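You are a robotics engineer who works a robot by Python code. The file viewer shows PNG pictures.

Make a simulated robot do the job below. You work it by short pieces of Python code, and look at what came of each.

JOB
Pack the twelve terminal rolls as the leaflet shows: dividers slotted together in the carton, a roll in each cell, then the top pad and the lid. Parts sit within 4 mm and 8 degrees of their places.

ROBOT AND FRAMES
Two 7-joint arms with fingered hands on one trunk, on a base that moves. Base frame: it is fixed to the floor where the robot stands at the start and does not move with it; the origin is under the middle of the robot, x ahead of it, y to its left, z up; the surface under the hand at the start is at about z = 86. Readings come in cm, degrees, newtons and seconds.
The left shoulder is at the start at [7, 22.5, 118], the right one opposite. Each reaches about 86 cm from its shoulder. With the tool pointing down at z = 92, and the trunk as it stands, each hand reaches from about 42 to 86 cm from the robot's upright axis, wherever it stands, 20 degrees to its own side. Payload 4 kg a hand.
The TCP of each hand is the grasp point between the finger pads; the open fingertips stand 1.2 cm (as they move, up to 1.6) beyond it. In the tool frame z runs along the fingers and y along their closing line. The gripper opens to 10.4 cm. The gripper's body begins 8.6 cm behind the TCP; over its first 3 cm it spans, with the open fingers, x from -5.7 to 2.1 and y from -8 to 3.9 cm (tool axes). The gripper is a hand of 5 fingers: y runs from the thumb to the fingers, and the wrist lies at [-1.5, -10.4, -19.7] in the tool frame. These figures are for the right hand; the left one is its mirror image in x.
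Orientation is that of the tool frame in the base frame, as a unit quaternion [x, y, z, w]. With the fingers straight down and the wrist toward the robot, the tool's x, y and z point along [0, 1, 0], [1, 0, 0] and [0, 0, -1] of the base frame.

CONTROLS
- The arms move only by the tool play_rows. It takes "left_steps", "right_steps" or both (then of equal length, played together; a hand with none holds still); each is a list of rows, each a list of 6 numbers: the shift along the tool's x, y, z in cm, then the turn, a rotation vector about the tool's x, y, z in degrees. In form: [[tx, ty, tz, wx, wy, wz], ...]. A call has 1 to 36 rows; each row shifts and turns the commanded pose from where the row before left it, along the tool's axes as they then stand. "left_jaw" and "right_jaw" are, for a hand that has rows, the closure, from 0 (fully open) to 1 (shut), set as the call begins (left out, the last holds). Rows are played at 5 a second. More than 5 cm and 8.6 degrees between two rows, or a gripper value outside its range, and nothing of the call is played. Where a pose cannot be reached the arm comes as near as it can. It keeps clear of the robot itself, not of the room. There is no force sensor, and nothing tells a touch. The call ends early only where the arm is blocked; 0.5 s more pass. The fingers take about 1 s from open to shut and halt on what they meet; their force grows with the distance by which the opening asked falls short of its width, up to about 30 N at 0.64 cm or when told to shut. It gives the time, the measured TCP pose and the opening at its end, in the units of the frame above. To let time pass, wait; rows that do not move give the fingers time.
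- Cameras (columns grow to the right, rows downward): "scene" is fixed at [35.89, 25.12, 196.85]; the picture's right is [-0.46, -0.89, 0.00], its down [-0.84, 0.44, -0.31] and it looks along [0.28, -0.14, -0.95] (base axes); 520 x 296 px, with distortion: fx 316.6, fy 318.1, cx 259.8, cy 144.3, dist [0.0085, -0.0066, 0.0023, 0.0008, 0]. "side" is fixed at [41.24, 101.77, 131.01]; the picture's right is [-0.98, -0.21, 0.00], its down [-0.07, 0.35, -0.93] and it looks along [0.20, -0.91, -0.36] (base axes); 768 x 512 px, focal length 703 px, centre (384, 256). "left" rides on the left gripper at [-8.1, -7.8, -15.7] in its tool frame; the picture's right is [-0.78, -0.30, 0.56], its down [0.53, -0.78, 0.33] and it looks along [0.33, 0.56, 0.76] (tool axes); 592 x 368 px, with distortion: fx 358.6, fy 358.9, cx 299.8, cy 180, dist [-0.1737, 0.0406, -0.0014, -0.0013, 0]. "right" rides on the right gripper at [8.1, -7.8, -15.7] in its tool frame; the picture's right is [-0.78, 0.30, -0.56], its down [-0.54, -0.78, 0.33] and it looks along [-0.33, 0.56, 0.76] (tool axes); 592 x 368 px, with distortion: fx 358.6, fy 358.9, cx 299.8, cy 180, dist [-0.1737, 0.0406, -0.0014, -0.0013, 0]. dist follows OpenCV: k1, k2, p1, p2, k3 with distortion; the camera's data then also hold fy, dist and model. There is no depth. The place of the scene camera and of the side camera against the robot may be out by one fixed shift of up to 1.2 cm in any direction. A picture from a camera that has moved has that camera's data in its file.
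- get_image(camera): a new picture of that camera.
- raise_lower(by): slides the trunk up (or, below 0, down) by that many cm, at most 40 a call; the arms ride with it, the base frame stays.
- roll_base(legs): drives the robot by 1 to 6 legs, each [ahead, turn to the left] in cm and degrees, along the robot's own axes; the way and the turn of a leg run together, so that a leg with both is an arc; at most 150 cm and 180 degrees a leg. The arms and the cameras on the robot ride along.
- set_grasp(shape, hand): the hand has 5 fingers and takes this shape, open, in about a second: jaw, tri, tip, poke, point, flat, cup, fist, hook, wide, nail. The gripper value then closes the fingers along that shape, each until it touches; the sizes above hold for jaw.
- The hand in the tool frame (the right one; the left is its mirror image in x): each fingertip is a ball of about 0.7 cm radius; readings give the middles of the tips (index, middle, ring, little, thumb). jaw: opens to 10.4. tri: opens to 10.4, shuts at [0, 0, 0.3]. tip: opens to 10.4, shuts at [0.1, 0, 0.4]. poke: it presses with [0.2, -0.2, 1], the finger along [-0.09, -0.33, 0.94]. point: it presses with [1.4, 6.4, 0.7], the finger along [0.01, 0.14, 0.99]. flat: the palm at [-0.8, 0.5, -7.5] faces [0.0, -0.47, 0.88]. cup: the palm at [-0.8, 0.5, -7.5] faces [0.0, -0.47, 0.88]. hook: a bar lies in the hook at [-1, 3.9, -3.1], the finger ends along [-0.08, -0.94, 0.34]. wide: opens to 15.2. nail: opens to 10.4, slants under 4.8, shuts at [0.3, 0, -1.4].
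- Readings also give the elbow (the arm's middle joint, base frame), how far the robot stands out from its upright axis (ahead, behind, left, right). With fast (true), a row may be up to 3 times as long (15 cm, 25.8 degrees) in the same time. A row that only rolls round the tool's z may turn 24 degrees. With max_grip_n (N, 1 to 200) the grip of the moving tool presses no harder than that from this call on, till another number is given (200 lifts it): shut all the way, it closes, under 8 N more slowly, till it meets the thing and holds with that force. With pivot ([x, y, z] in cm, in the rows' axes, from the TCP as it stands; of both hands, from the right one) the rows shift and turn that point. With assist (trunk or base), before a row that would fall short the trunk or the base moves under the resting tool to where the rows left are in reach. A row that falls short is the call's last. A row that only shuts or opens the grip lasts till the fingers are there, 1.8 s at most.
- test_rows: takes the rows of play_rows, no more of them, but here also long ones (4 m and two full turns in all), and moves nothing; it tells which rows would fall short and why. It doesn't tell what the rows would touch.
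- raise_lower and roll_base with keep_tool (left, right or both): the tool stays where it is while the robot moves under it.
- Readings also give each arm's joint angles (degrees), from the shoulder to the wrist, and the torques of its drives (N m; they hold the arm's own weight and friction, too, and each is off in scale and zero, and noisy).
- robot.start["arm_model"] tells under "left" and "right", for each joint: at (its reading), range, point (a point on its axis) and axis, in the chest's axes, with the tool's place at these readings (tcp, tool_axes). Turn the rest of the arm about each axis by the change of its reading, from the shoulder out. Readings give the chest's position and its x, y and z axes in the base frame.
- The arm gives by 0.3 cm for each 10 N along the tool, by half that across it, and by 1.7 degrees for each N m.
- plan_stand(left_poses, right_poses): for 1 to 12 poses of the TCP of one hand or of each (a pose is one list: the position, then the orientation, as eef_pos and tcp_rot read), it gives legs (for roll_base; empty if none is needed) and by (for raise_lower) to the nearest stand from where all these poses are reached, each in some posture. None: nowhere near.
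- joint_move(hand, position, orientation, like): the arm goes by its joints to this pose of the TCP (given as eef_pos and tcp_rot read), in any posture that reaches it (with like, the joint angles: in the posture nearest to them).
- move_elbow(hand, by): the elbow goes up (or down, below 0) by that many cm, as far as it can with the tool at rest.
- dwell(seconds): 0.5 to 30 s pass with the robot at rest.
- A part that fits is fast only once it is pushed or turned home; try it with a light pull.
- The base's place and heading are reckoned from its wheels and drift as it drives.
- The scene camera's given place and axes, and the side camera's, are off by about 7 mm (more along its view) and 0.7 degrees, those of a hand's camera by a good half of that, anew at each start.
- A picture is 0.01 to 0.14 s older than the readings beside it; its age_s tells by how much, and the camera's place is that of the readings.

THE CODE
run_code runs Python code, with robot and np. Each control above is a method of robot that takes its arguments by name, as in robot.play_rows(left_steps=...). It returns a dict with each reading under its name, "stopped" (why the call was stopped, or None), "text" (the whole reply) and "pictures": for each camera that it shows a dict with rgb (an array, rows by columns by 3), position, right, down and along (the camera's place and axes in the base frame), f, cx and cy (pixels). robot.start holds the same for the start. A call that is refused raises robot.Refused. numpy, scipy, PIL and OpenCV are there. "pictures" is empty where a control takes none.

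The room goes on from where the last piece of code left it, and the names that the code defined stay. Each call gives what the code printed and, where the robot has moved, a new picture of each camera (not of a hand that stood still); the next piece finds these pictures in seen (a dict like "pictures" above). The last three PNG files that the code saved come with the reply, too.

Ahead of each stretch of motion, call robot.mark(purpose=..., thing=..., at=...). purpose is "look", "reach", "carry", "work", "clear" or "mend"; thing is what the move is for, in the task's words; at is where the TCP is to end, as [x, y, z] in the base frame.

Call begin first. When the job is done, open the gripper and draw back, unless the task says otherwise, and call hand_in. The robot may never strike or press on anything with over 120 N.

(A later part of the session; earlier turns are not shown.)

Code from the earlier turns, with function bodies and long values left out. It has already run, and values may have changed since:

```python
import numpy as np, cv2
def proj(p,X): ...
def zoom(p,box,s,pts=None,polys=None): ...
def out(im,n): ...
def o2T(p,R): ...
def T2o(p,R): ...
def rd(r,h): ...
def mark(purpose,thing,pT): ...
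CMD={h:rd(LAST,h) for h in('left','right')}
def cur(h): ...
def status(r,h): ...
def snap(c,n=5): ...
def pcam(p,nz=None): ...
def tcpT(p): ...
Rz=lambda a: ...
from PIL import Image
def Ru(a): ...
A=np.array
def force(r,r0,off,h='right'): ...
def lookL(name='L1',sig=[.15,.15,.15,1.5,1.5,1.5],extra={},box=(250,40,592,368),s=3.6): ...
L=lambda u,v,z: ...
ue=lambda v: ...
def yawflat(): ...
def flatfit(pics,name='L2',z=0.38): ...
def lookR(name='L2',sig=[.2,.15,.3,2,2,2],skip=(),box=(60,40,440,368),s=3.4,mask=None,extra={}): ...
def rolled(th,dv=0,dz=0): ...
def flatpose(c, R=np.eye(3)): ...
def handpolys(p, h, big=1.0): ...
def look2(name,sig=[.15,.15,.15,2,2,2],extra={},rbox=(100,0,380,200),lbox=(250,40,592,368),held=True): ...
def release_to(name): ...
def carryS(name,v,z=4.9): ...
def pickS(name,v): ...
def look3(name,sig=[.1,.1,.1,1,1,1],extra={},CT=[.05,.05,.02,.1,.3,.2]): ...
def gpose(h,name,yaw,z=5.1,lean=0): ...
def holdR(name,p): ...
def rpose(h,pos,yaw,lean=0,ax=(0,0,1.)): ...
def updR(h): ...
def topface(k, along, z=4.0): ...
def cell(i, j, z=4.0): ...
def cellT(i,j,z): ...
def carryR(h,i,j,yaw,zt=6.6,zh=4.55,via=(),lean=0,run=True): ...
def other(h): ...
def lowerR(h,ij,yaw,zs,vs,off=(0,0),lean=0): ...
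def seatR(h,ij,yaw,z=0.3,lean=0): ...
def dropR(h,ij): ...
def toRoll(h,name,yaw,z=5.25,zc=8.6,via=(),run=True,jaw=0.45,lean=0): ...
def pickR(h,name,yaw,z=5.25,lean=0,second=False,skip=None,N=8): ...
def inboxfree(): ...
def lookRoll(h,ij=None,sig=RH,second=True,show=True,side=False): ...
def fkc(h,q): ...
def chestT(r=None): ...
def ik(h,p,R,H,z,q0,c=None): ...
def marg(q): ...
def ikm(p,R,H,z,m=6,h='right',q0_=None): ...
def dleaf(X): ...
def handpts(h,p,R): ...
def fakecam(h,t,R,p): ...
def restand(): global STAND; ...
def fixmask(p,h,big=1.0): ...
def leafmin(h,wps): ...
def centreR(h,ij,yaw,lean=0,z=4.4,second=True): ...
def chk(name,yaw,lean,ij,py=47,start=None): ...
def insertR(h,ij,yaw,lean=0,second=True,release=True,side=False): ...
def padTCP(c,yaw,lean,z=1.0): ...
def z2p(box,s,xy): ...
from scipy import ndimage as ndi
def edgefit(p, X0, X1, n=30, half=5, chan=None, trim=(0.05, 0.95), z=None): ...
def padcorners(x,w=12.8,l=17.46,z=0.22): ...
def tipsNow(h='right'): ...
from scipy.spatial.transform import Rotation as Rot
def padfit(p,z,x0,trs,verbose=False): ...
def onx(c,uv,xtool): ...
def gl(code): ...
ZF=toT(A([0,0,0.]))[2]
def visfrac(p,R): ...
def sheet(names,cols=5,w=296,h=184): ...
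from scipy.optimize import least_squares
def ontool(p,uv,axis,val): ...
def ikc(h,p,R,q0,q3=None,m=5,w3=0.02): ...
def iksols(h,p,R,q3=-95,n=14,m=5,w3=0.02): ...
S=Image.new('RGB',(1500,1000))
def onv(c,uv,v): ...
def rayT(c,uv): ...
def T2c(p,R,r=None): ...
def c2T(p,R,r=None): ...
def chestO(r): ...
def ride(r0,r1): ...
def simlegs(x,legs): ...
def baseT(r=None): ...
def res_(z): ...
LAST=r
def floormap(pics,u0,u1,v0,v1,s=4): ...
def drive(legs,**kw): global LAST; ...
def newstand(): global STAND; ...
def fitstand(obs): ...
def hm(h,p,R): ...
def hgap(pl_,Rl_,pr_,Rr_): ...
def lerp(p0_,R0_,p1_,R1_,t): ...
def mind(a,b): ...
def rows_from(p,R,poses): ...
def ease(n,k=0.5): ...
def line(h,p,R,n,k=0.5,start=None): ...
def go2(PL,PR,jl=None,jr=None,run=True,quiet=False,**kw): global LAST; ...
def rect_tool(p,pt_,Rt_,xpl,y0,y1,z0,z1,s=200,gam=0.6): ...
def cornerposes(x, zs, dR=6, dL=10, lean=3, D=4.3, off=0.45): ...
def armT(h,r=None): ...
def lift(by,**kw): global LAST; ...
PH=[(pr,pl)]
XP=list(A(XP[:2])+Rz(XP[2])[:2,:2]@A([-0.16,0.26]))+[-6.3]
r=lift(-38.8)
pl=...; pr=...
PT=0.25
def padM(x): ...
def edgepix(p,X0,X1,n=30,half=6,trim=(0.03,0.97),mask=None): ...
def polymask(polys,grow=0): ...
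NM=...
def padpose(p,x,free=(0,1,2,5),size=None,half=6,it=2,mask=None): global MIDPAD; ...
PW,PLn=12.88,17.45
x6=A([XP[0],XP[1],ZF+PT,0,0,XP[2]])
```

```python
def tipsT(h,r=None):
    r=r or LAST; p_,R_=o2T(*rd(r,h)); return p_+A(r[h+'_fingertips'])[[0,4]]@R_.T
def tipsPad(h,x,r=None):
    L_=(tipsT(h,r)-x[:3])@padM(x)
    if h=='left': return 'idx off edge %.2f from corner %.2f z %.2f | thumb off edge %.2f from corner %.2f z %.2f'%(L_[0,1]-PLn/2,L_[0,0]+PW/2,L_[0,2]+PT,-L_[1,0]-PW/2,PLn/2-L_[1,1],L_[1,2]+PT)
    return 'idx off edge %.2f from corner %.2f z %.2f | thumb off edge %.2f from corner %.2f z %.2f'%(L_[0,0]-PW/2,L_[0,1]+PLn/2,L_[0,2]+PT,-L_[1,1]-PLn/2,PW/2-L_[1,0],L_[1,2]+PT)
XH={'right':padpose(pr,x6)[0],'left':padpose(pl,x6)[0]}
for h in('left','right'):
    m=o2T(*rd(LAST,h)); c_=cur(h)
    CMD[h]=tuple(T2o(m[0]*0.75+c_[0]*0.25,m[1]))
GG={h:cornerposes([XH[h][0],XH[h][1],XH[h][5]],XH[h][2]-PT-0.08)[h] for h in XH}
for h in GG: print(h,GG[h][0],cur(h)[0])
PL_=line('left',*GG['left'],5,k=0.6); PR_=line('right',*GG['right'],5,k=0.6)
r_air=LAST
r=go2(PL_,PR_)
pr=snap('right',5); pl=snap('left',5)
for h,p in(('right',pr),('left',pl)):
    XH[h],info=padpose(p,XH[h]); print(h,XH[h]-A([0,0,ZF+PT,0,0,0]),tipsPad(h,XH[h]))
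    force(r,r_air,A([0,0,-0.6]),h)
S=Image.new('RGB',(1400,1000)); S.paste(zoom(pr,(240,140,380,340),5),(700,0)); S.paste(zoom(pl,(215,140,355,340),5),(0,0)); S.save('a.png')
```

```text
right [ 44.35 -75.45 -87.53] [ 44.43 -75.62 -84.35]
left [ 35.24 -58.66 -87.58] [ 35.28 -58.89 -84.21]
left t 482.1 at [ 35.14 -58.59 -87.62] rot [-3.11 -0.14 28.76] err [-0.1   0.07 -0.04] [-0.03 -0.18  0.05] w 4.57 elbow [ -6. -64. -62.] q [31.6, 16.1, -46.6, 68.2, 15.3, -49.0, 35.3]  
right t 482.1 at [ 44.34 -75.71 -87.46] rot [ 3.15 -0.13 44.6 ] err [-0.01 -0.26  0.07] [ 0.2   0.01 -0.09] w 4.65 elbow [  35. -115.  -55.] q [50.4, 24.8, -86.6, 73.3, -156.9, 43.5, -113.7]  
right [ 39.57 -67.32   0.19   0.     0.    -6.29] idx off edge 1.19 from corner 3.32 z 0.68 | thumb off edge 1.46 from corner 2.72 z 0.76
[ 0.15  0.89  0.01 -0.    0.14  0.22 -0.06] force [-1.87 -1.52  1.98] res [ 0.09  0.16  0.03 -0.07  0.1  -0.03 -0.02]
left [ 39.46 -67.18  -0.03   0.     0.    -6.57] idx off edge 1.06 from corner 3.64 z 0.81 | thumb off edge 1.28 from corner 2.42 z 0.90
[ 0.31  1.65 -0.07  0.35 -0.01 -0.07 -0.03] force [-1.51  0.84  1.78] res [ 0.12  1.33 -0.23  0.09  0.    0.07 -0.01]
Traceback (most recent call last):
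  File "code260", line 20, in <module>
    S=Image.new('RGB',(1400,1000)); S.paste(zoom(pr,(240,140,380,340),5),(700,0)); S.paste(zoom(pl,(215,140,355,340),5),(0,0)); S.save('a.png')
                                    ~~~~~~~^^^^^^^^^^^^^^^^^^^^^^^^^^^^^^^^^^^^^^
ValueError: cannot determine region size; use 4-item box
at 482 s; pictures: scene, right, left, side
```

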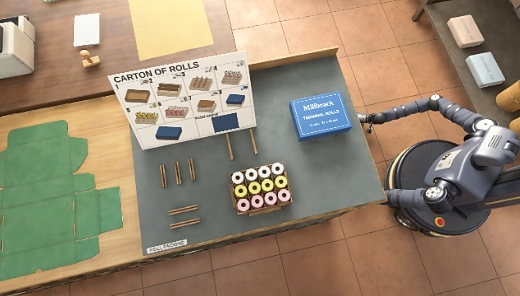

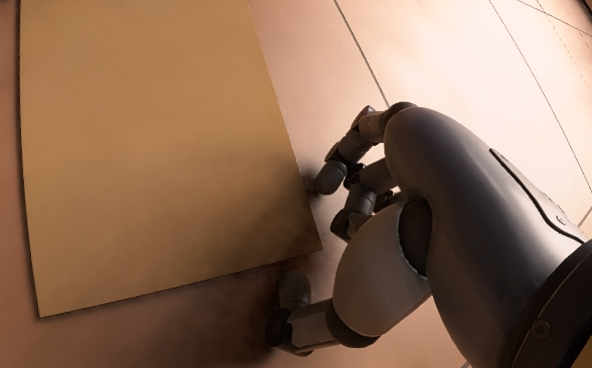

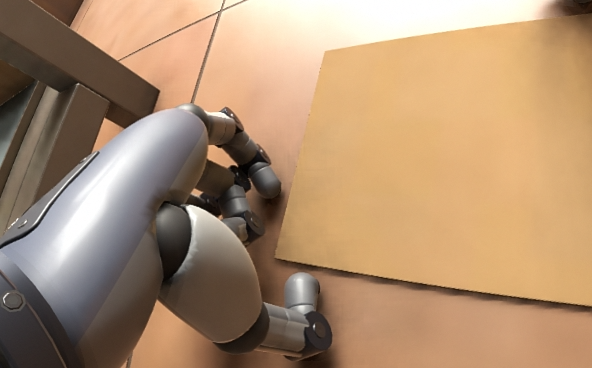

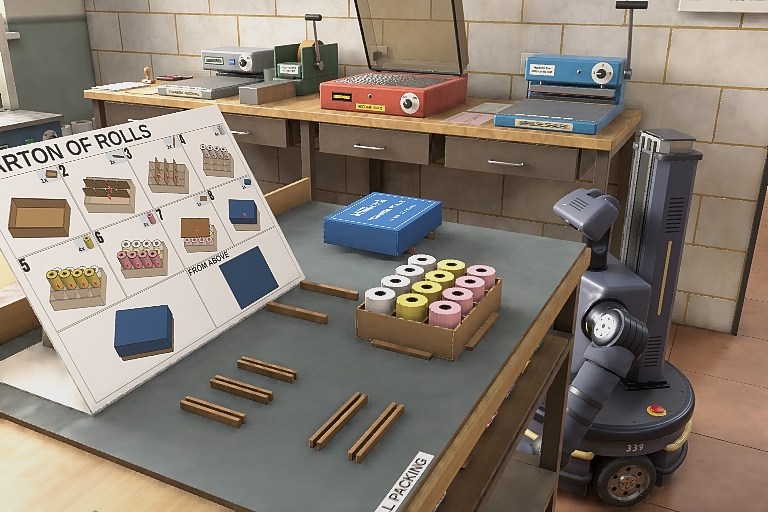

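```python
def duo(pl,pr,name='a.png',gam=0.7):
    a=zoom(pl,(215,140,355,340),5); b=zoom(pr,(240,140,380,340),5)
    m=np.hstack([np.asarray(a),np.asarray(b)]).astype(float)
    Image.fromarray(np.clip((m/255)**gam*270,0,255).astype(np.uint8)).save(name)
def look2(free=(0,1,2,5),n=5):
    global pl,pr
    pr=snap('right',n); pl=snap('left',n)
    for h,p in(('right',pr),('left',pl)):
        XH[h],info=padpose(p,XH[h],free=free,half=8); print(h,XH[h]-A([0,0,ZF+PT,0,0,0]),tipsPad(h,XH[h]),[i[4] for i in info])
    duo(pl,pr)
def shift2(dl,dr,n=1,k=0.0,**kw):
    (a,Ra),(b,Rb2)=cur('left'),cur('right')
    return go2(line('left',a+A(dl),Ra,n,k),line('right',b+A(dr),Rb2,n,k),**kw)
r=shift2([0,0,-0.15],[0,0.1,-0.08])
print(r['left_fingertips'],r['right_fingertips'])
r=shift2([0,0,0],[0,0,0],jl=1,jr=1,max_grip_n=5)
print(r['left_fingertips'],r['right_fingertips'])
look2()
```

```text
left t 482.8 at [ 35.27 -58.64 -87.45] rot [-3.11 -0.14 28.76] err [0.03 0.03 0.28] [-0.03 -0.18  0.05] w 4.56 elbow [ -6. -64. -62.] q [31.5, 16.1, -46.6, 68.2, 15.2, -48.9, 35.4]  
right t 482.8 at [ 44.36 -75.65 -87.47] rot [ 3.03  0.07 44.51] err [ 0.02 -0.3   0.14] [-0.03  0.07 -0.19] w 4.66 elbow [  35. -115.  -56.] q [50.4, 24.6, -86.6, 73.0, -156.7, 43.4, -113.9]  
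[[-0.08, 3.04, -1.44], [0.89, -0.42, -4.73], [2.49, -0.69, -5.49], [3.61, -0.81, -6.16], [-0.08, -2.99, -1.54]] [[0.07, 3.11, -1.37], [-0.94, -0.5, -4.76], [-2.49, -0.72, -5.51], [-3.63, -0.87, -6.24], [0.09, -3.06, -1.47]]
left t 483.7 at [ 35.28 -58.59 -87.48] rot [-3.11 -0.14 28.76] err [0.04 0.07 0.25] [-0.03 -0.18  0.05] w 3.13 elbow [ -6. -64. -62.] q [31.5, 16.1, -46.6, 68.1, 15.2, -48.9, 35.4]  
right t 483.7 at [ 44.4  -75.49 -87.5 ] rot [ 3.1  -0.29 44.66] err [ 0.05 -0.14  0.11] [ 0.28 -0.13 -0.04] w 3.19 elbow [  35. -115.  -55.] q [50.4, 24.6, -86.6, 72.8, -156.9, 43.2, -113.8]  
[[-0.16, 2.08, -1.39], [0.89, -0.42, -4.73], [2.49, -0.69, -5.49], [3.61, -0.81, -6.16], [-0.22, -2.49, -1.52]] [[0.18, 2.22, -1.3], [-0.94, -0.5, -4.76], [-2.49, -0.72, -5.51], [-3.63, -0.87, -6.24], [0.02, -2.62, -1.59]]
right [ 39.45 -67.31   0.21   0.     0.    -6.36] idx off edge 0.69 from corner 2.93 z 0.55 | thumb off edge 0.94 from corner 2.22 z 0.81 [0.015, 0.006, 0.007]
left [ 39.45 -67.2    0.01   0.     0.    -6.42] idx off edge 0.49 from corner 3.07 z 0.87 | thumb off edge 0.63 from corner 2.19 z 0.99 [0.006, 0.006, 0.019]
at 484 s; pictures: scene, right, left, side, a.png
```

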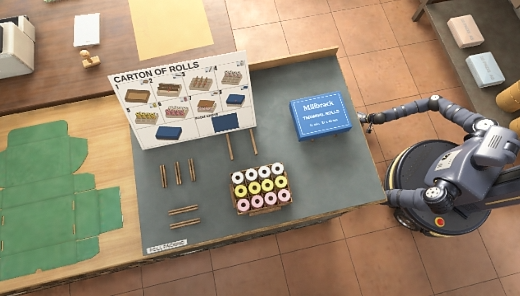

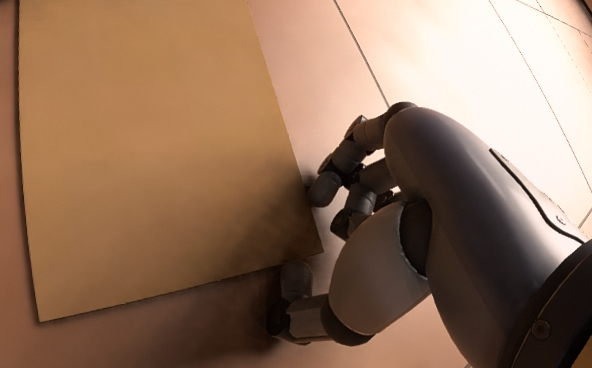

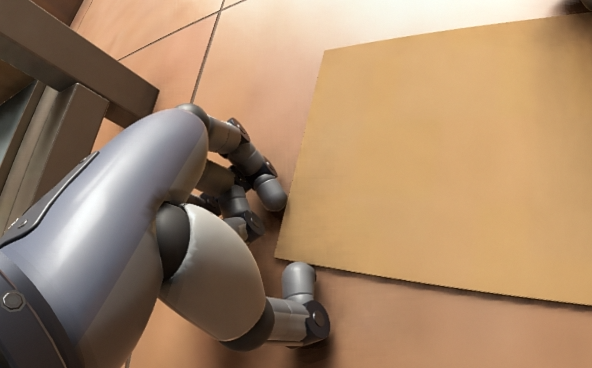

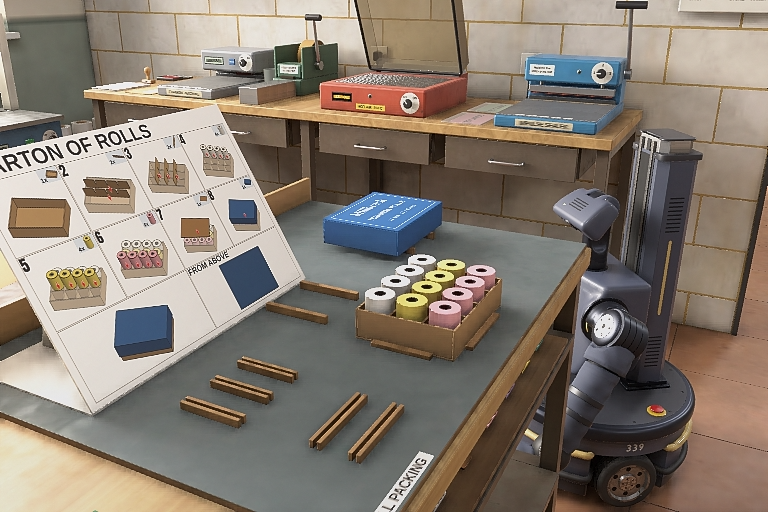

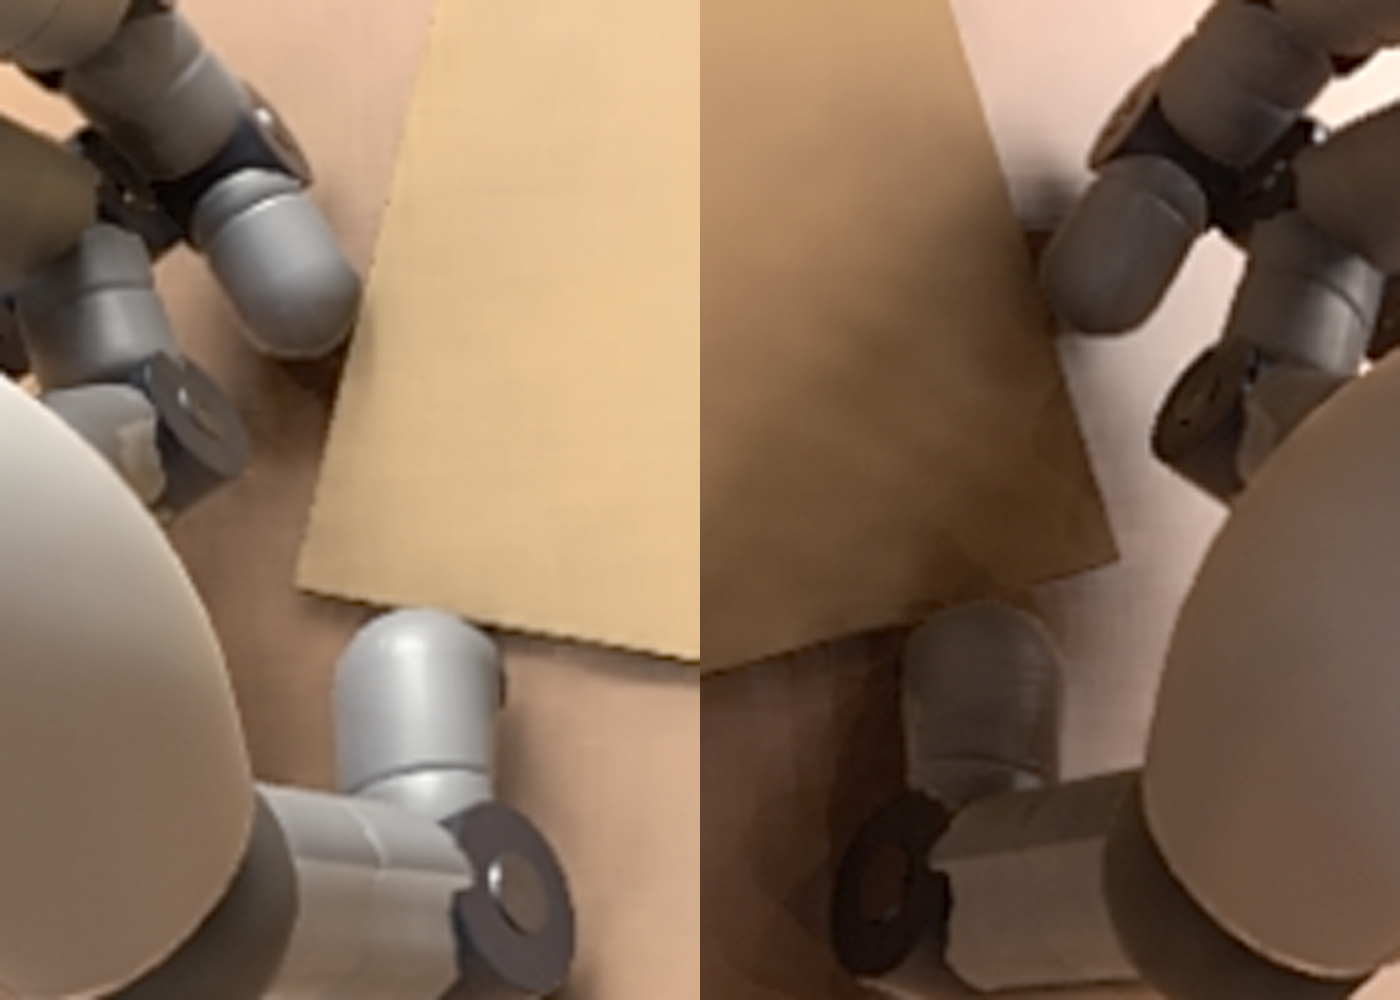

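```python
def tipsTool(h):
    T0,t=tipsNow(h); p_,R_=rd(LAST,h); return (T0-p_)@R_
for h in('left','right'): print(h,tipsTool(h)[[0,4]])
look2(n=9)
def ballfit(p,h,k,t0,r0):
    # centre of a fingertip ball from its outline: overlay only
    pt_,Rt_=tcpT(p); X=pt_+Rt_@A(t0); c=pcam(p); d=X-A(c['position']); d/=np.linalg.norm(d)
    a=np.cross(d,[0,0,1.]); a/=np.linalg.norm(a); b=np.cross(d,a)
    th=np.linspace(0,2*np.pi,60)
    return A(proj(c,X+r0*(np.cos(th)[:,None]*a+np.sin(th)[:,None]*b)))
ims=[]
for h,p,bx in(('left',pl,(235,160,335,320)),('right',pr,(260,160,360,320))):
    m=np.asarray(zoom(p,bx,7)).astype(float); m=np.ascontiguousarray(np.clip((m/255)**0.6*280,0,255).astype(np.uint8))
    for k,r0 in((0,0.65),(4,0.76)):
        for uv in ballfit(p,h,k,LAST[h+'_fingertips'][k],r0): cv2.circle(m,(int((uv[0]-bx[0]+0.5)*7),int((uv[1]-bx[1]+0.5)*7)),1,(255,0,0),-1)
    ims.append(m)
Image.fromarray(np.hstack(ims)).save('b.png')
```

```text
left [[-0.23  1.98 -1.11]
 [-0.22 -2.63 -1.23]]
right [[ 0.26  2.   -1.23]
 [ 0.22 -2.7  -1.35]]
right [ 39.45 -67.31   0.21   0.     0.    -6.36] idx off edge 0.69 from corner 2.93 z 0.56 | thumb off edge 0.94 from corner 2.22 z 0.81 [0.015, 0.006, 0.008]
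left [ 39.45 -67.2    0.     0.     0.    -6.41] idx off edge 0.49 from corner 3.07 z 0.87 | thumb off edge 0.63 from corner 2.18 z 0.99 [0.006, 0.006, 0.048]
at 484 s; pictures: scene, side, a.png, b.png
```

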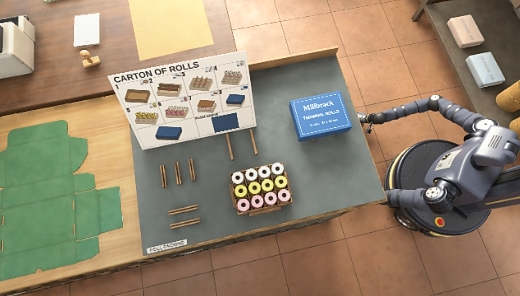

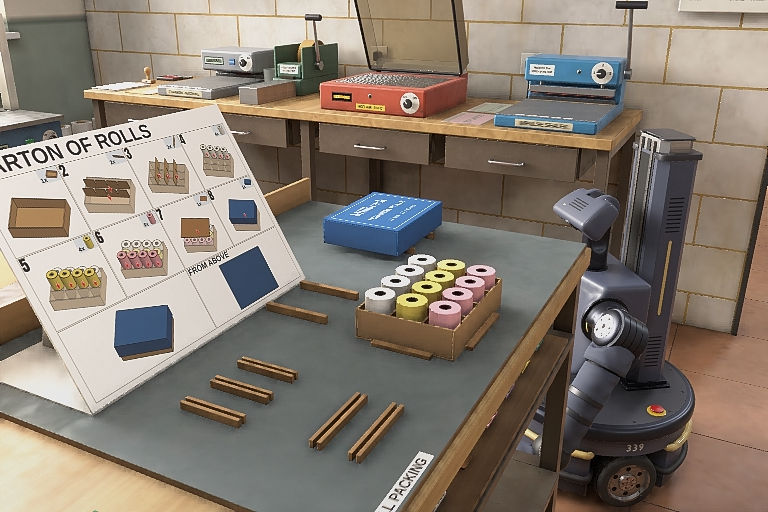

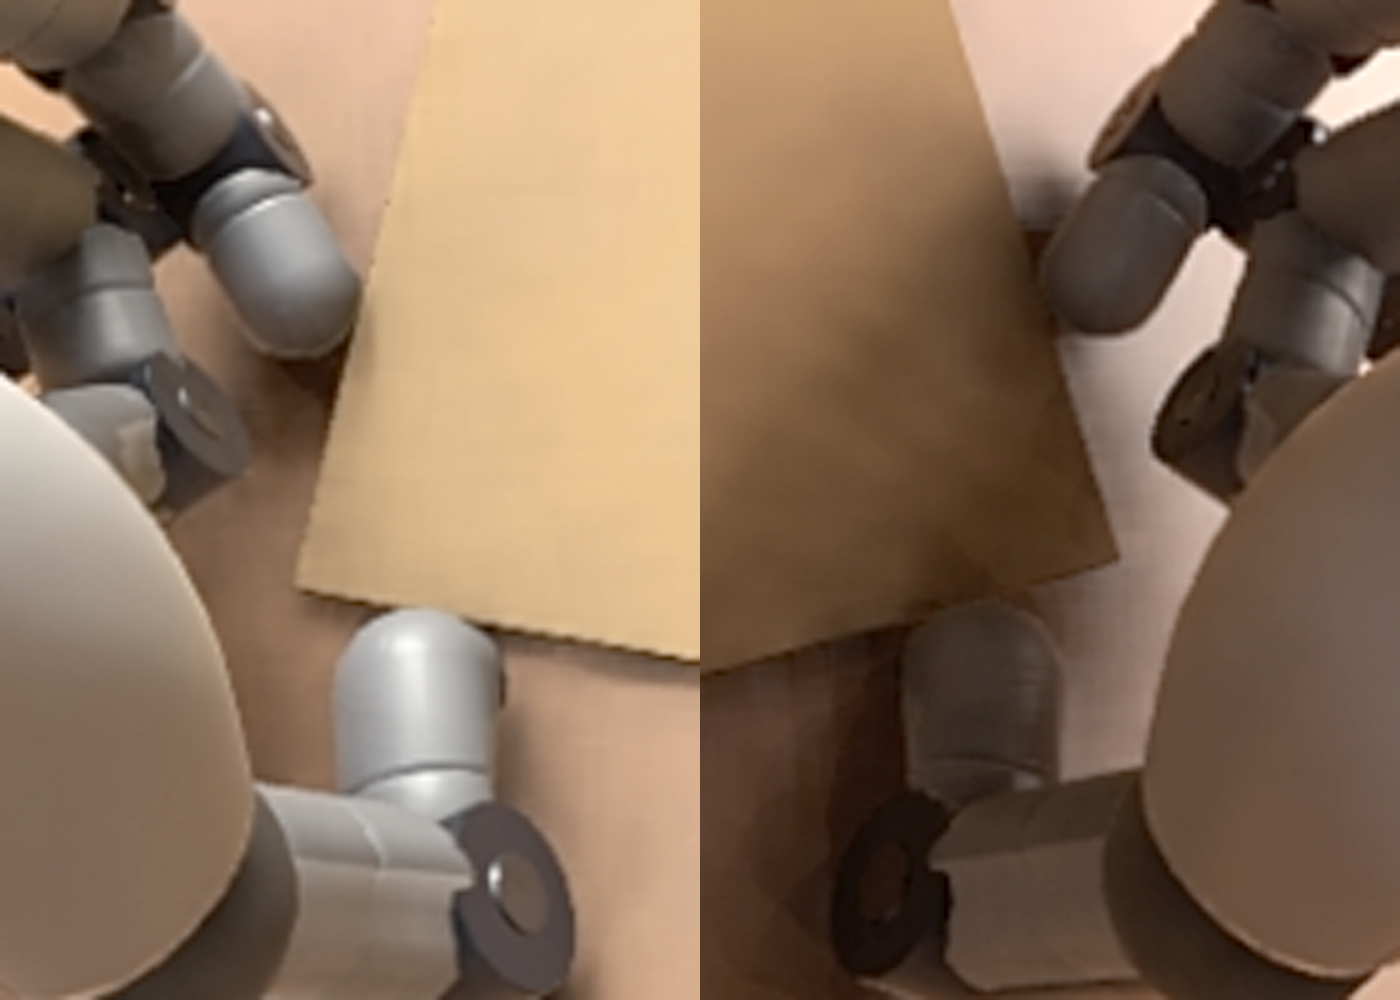

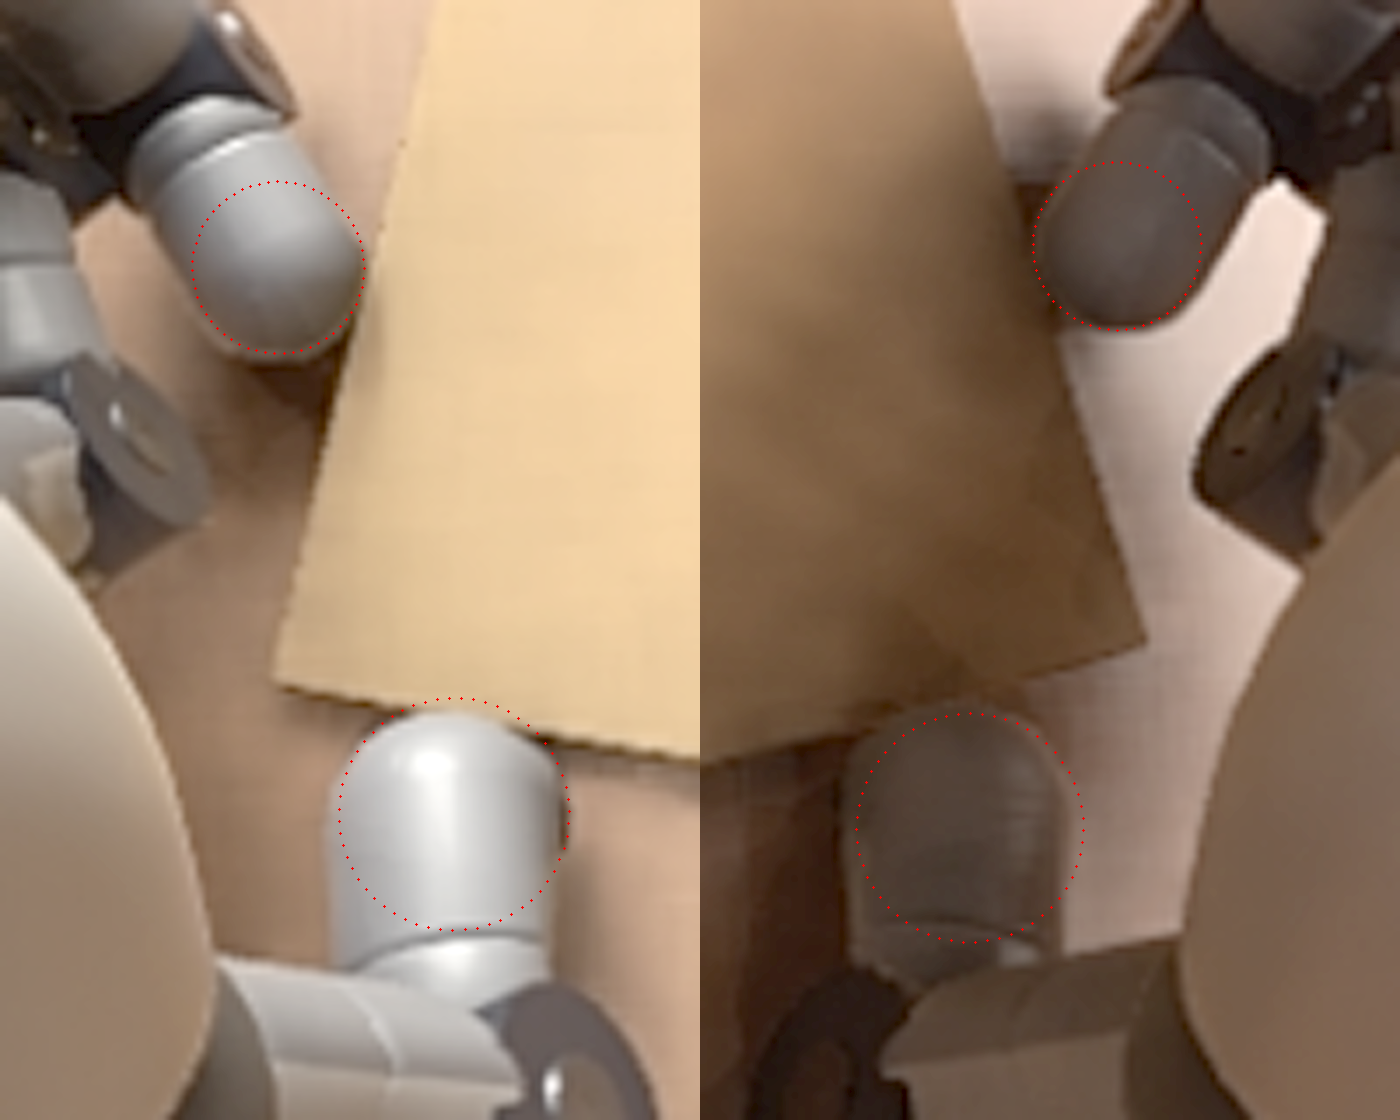

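```python
r=shift2([0,0,0.24],[0,0,0.14],n=2)
print(r['left_fingertips'],r['right_fingertips'])
for h in('left','right'): print(h,tipsTool(h)[[0,4]])
look2()
```

```text
left t 484.6 at [ 35.08 -58.49 -87.63] rot [-3.1   0.02 28.84] err [-0.16  0.17 -0.14] [-0.1  -0.03  0.14] w 2.76 elbow [ -6. -64. -62.] q [31.5, 16.3, -46.5, 68.4, 15.2, -49.1, 35.4]  
right t 484.6 at [ 44.29 -75.84 -87.6 ] rot [ 2.93  0.01 44.51] err [-0.06 -0.49 -0.13] [-0.06 -0.04 -0.19] w 2.69 elbow [  35. -116.  -55.] q [50.3, 25.0, -86.6, 73.3, -157.0, 43.5, -113.6]  
[[-0.19, 2.02, -1.3], [0.88, -0.24, -5.35], [2.46, -0.6, -6.05], [3.6, -0.69, -6.67], [-0.09, -2.23, -1.56]] [[0.35, 1.88, -1.39], [-0.92, -0.4, -5.39], [-2.5, -0.78, -6.19], [-3.62, -0.83, -6.68], [0.1, -2.31, -1.51]]
left [[-0.44  2.1  -1.56]
 [-0.37 -2.29 -1.66]]
right [[ 0.54  2.14 -1.42]
 [ 0.42 -2.02 -1.53]]
right [ 39.3  -67.17   0.11   0.     0.    -7.04] idx off edge 0.52 from corner 2.38 z 0.65 | thumb off edge 1.06 from corner 1.88 z 0.76 [0.033, 0.028, 0.008]
left [ 39.34 -67.27   0.06   0.     0.    -7.04] idx off edge 0.55 from corner 2.85 z 0.57 | thumb off edge 0.66 from corner 1.84 z 0.82 [0.005, 0.005, 0.029]
at 485 s; pictures: scene, right, left, side, a.png
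```

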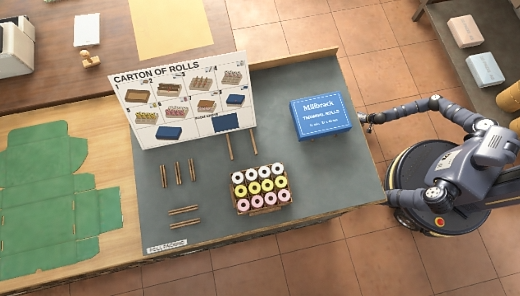

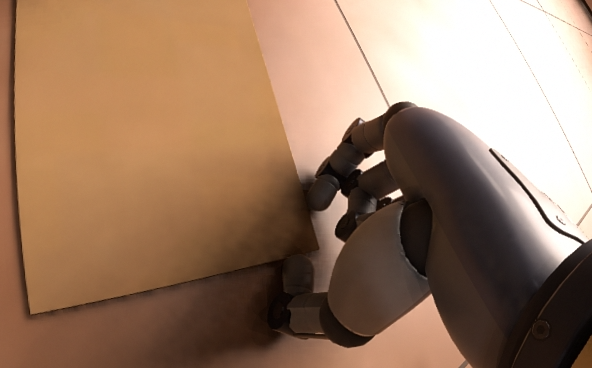

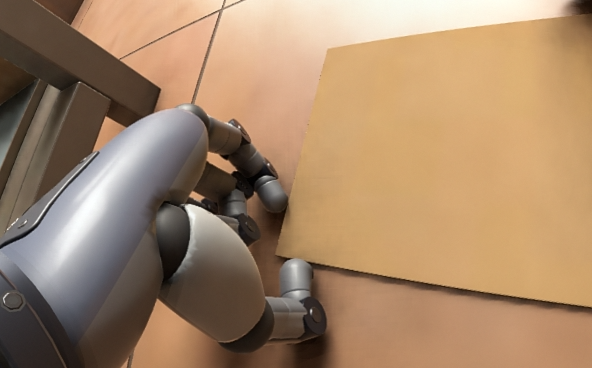

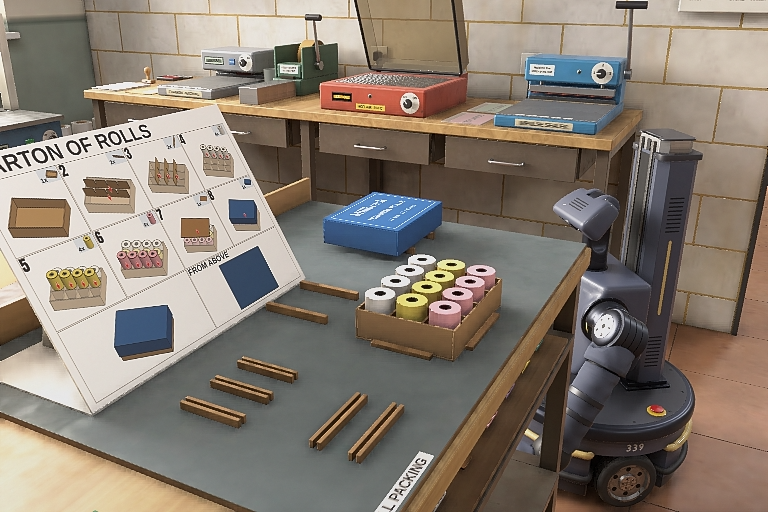

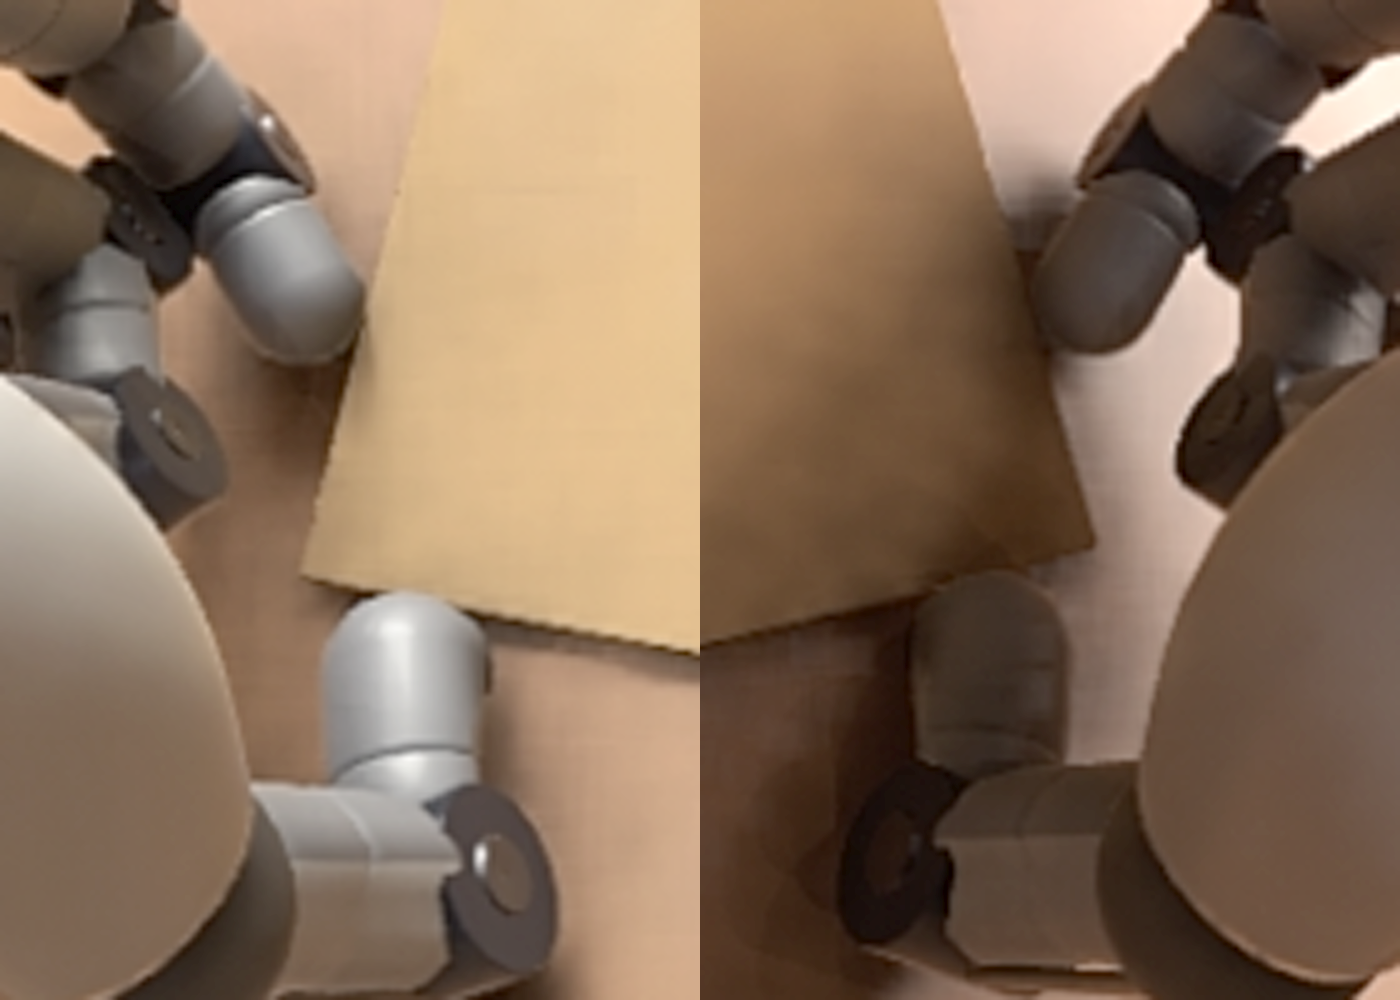

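```python
mark('mend','top pad',cur('right')[0]+A([0,0,3.6]))
r=shift2([0,0,1.2],[0,0,1.2],n=3,k=0.6)
print(r['left_fingertips'],r['right_fingertips'])
for h in XH: XH[h][2]+=1.1
look2(free=range(6))
```

```text
left t 485.5 at [ 35.15 -58.43 -86.46] rot [-3.02 -0.07 28.92] err [-0.09  0.23 -0.17] [ 0.01 -0.07  0.21] w 2.54 elbow [ -6. -64. -62.] q [31.6, 17.0, -46.1, 70.8, 15.6, -51.3, 35.4]  
right t 485.5 at [ 44.48 -75.7  -86.53] rot [ 2.77  0.05 44.51] err [ 0.13 -0.35 -0.26] [-0.2  -0.13 -0.19] w 2.61 elbow [  36. -116.  -55.] q [51.2, 25.9, -86.5, 75.5, -156.1, 45.0, -113.9]  
[[-0.22, 1.94, -1.46], [0.89, -0.34, -5.61], [2.44, -0.47, -6.28], [3.68, -0.59, -6.92], [-0.18, -2.22, -1.49]] [[0.28, 1.76, -1.41], [-0.83, -0.28, -5.63], [-2.48, -0.44, -6.39], [-3.64, -0.59, -6.88], [0.1, -2.33, -1.46]]
right [ 39.3  -67.28   1.3   -0.38  -0.78  -7.26] idx off edge 0.69 from corner 2.54 z 0.40 | thumb off edge 0.78 from corner 1.70 z 0.46 [0.014, 0.027, 0.004]
left [ 39.38 -67.36   1.44  -0.09   0.4   -7.28] idx off edge 0.62 from corner 2.76 z 0.51 | thumb off edge 0.62 from corner 1.80 z 0.50 [0.005, 0.004, 0.04]
at 486 s; pictures: scene, right, left, side, a.png
```

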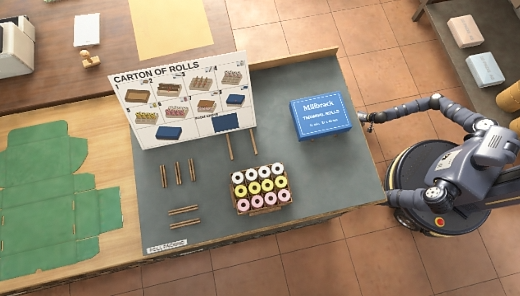

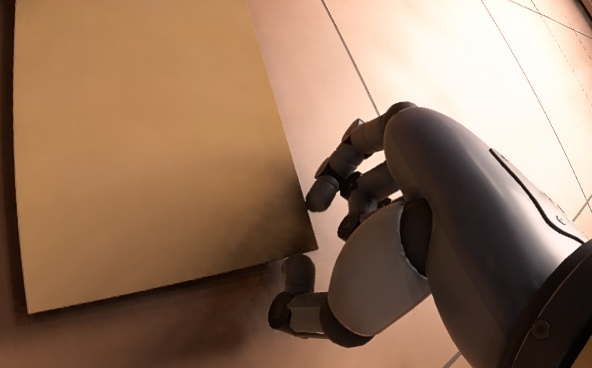

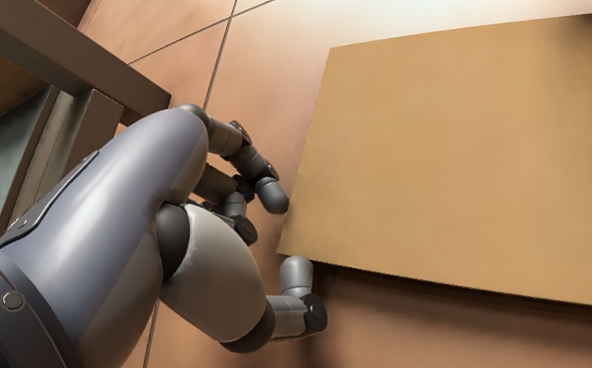

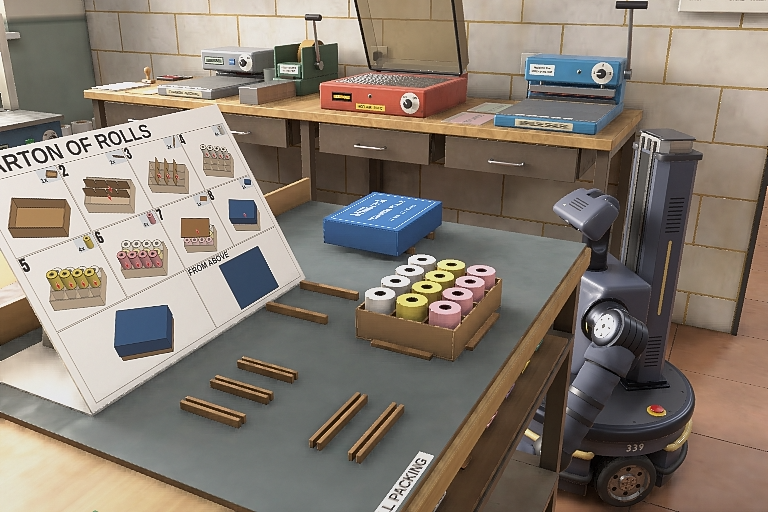

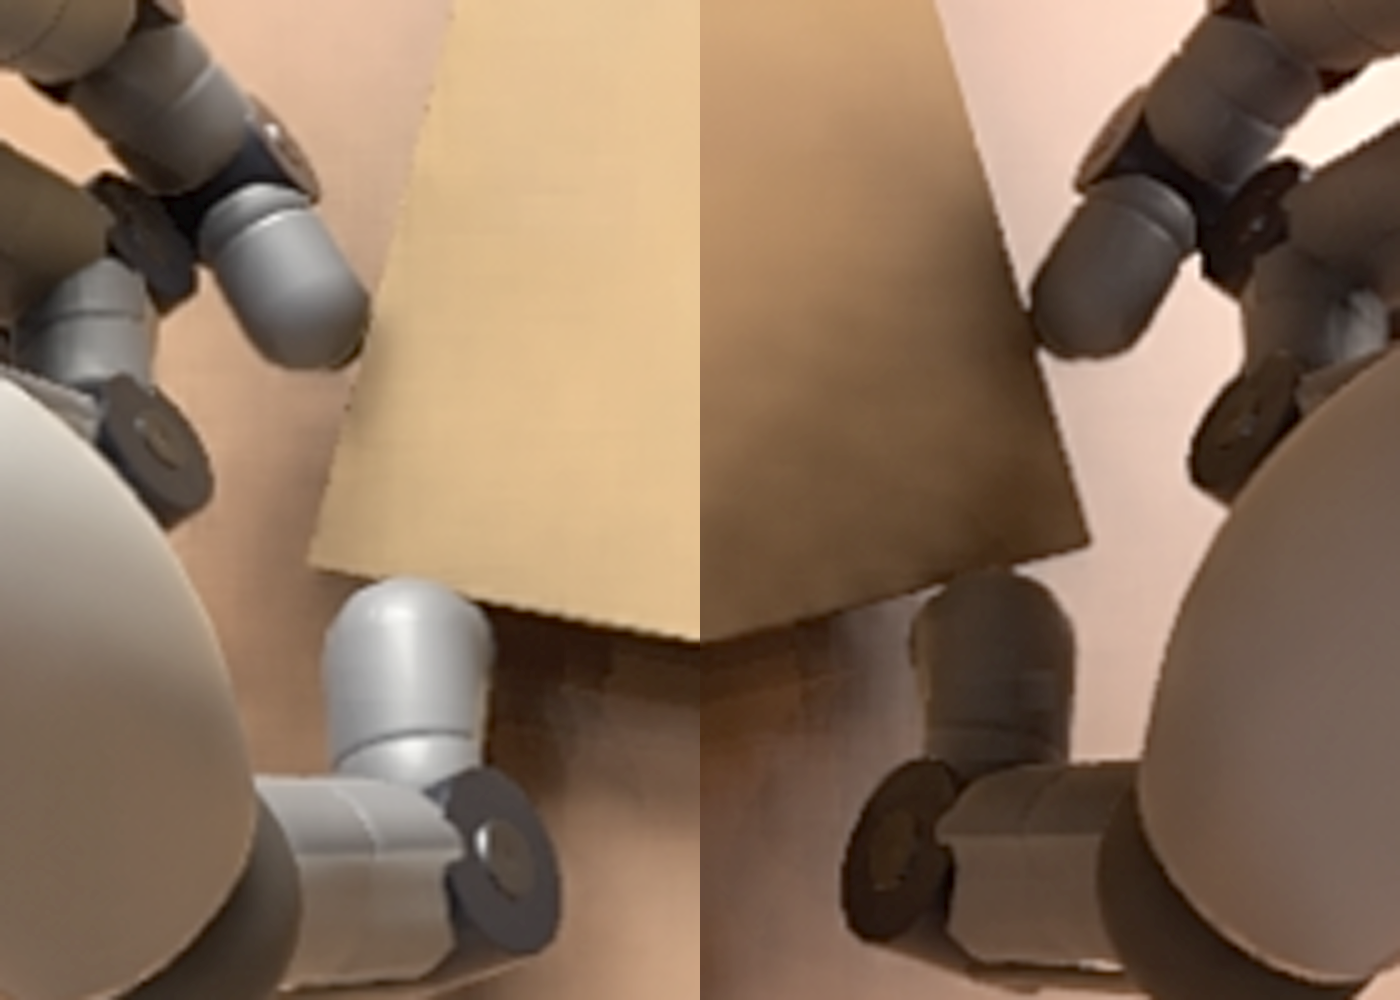

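```python
def inhand():
    o={}
    for h,p in(('left',pl),('right',pr)):
        pt_,Rt_=tcpT(p); x=XH[h]; sg=1 if h=='left' else -1
        cn=x[:3]+padM(x)@A([-sg*PW/2,sg*PLn/2,0])
        o[h]=np.r_[(cn-pt_)@Rt_,np.degrees(Rot.from_matrix(Rt_.T@padM(x)).as_euler('xyz'))]
    return o
IH0=inhand(); print(IH0)
REL={}
def setrel():
    for h,p in(('left',pl),('right',pr)):
        pt_,Rt_=tcpT(p); REL[h]=((XH[h][:3]-pt_)@Rt_,Rt_.T@padM(XH[h]))
def predict():
    for h in REL:
        p_,R_=o2T(*rd(LAST,h)); XH[h]=np.r_[p_+R_@REL[h][0],Rot.from_matrix(R_@REL[h][1]).as_euler('xyz',degrees=True)]
setrel()
PIX0=(pl,pr)
r=shift2([0,0,2.4],[0,0,2.4],n=4,k=0.6)
print(r['left_fingertips'],r['right_fingertips'])
predict(); look2(free=range(6)); print(inhand())
```

```text
{'left': array([   0.94,   -0.57,   -1.01, -177.74,   -2.11,  126.01]), 'right': array([ -0.82,  -0.55,  -1.2 , 177.85,   3.08, 141.61])}
left t 486.7 at [ 35.08 -58.33 -84.02] rot [-2.95 -0.15 28.92] err [-0.16  0.33 -0.13] [ 0.12 -0.11  0.22] w 2.54 elbow [ -6. -63. -62.] q [32.2, 18.1, -45.4, 75.1, 16.5, -55.2, 35.3]  
right t 486.7 at [ 44.44 -75.92 -84.11] rot [ 2.89 -0.14 44.35] err [ 0.09 -0.57 -0.24] [ 0.02 -0.18 -0.35] w 2.61 elbow [  36. -116.  -54.] q [53.0, 27.7, -86.2, 79.9, -154.5, 48.1, -114.2]  
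[[-0.22, 1.94, -1.46], [0.89, -0.34, -5.61], [2.44, -0.47, -6.28], [3.68, -0.59, -6.92], [-0.18, -2.22, -1.49]] [[0.28, 1.76, -1.41], [-0.83, -0.28, -5.63], [-2.48, -0.44, -6.39], [-3.64, -0.59, -6.88], [0.18, -2.27, -1.54]]
right [ 39.34 -67.34   3.71  -0.37   0.9   -7.76] idx off edge 0.68 from corner 2.43 z 0.63 | thumb off edge 0.82 from corner 1.72 z 0.69 [0.015, 0.021, 0.007]
left [ 39.34 -67.23   3.6   -0.19   0.46  -7.84] idx off edge 0.55 from corner 2.64 z 0.80 | thumb off edge 0.72 from corner 1.91 z 0.79 [0.005, 0.007, 0.01]
{'left': array([   0.96,   -0.52,   -1.  , -177.84,   -2.26,  126.55]), 'right': array([ -0.85,  -0.55,  -1.14, 177.92,   1.37, 142.17])}
at 487 s; pictures: scene, right, left, side, a.png
```

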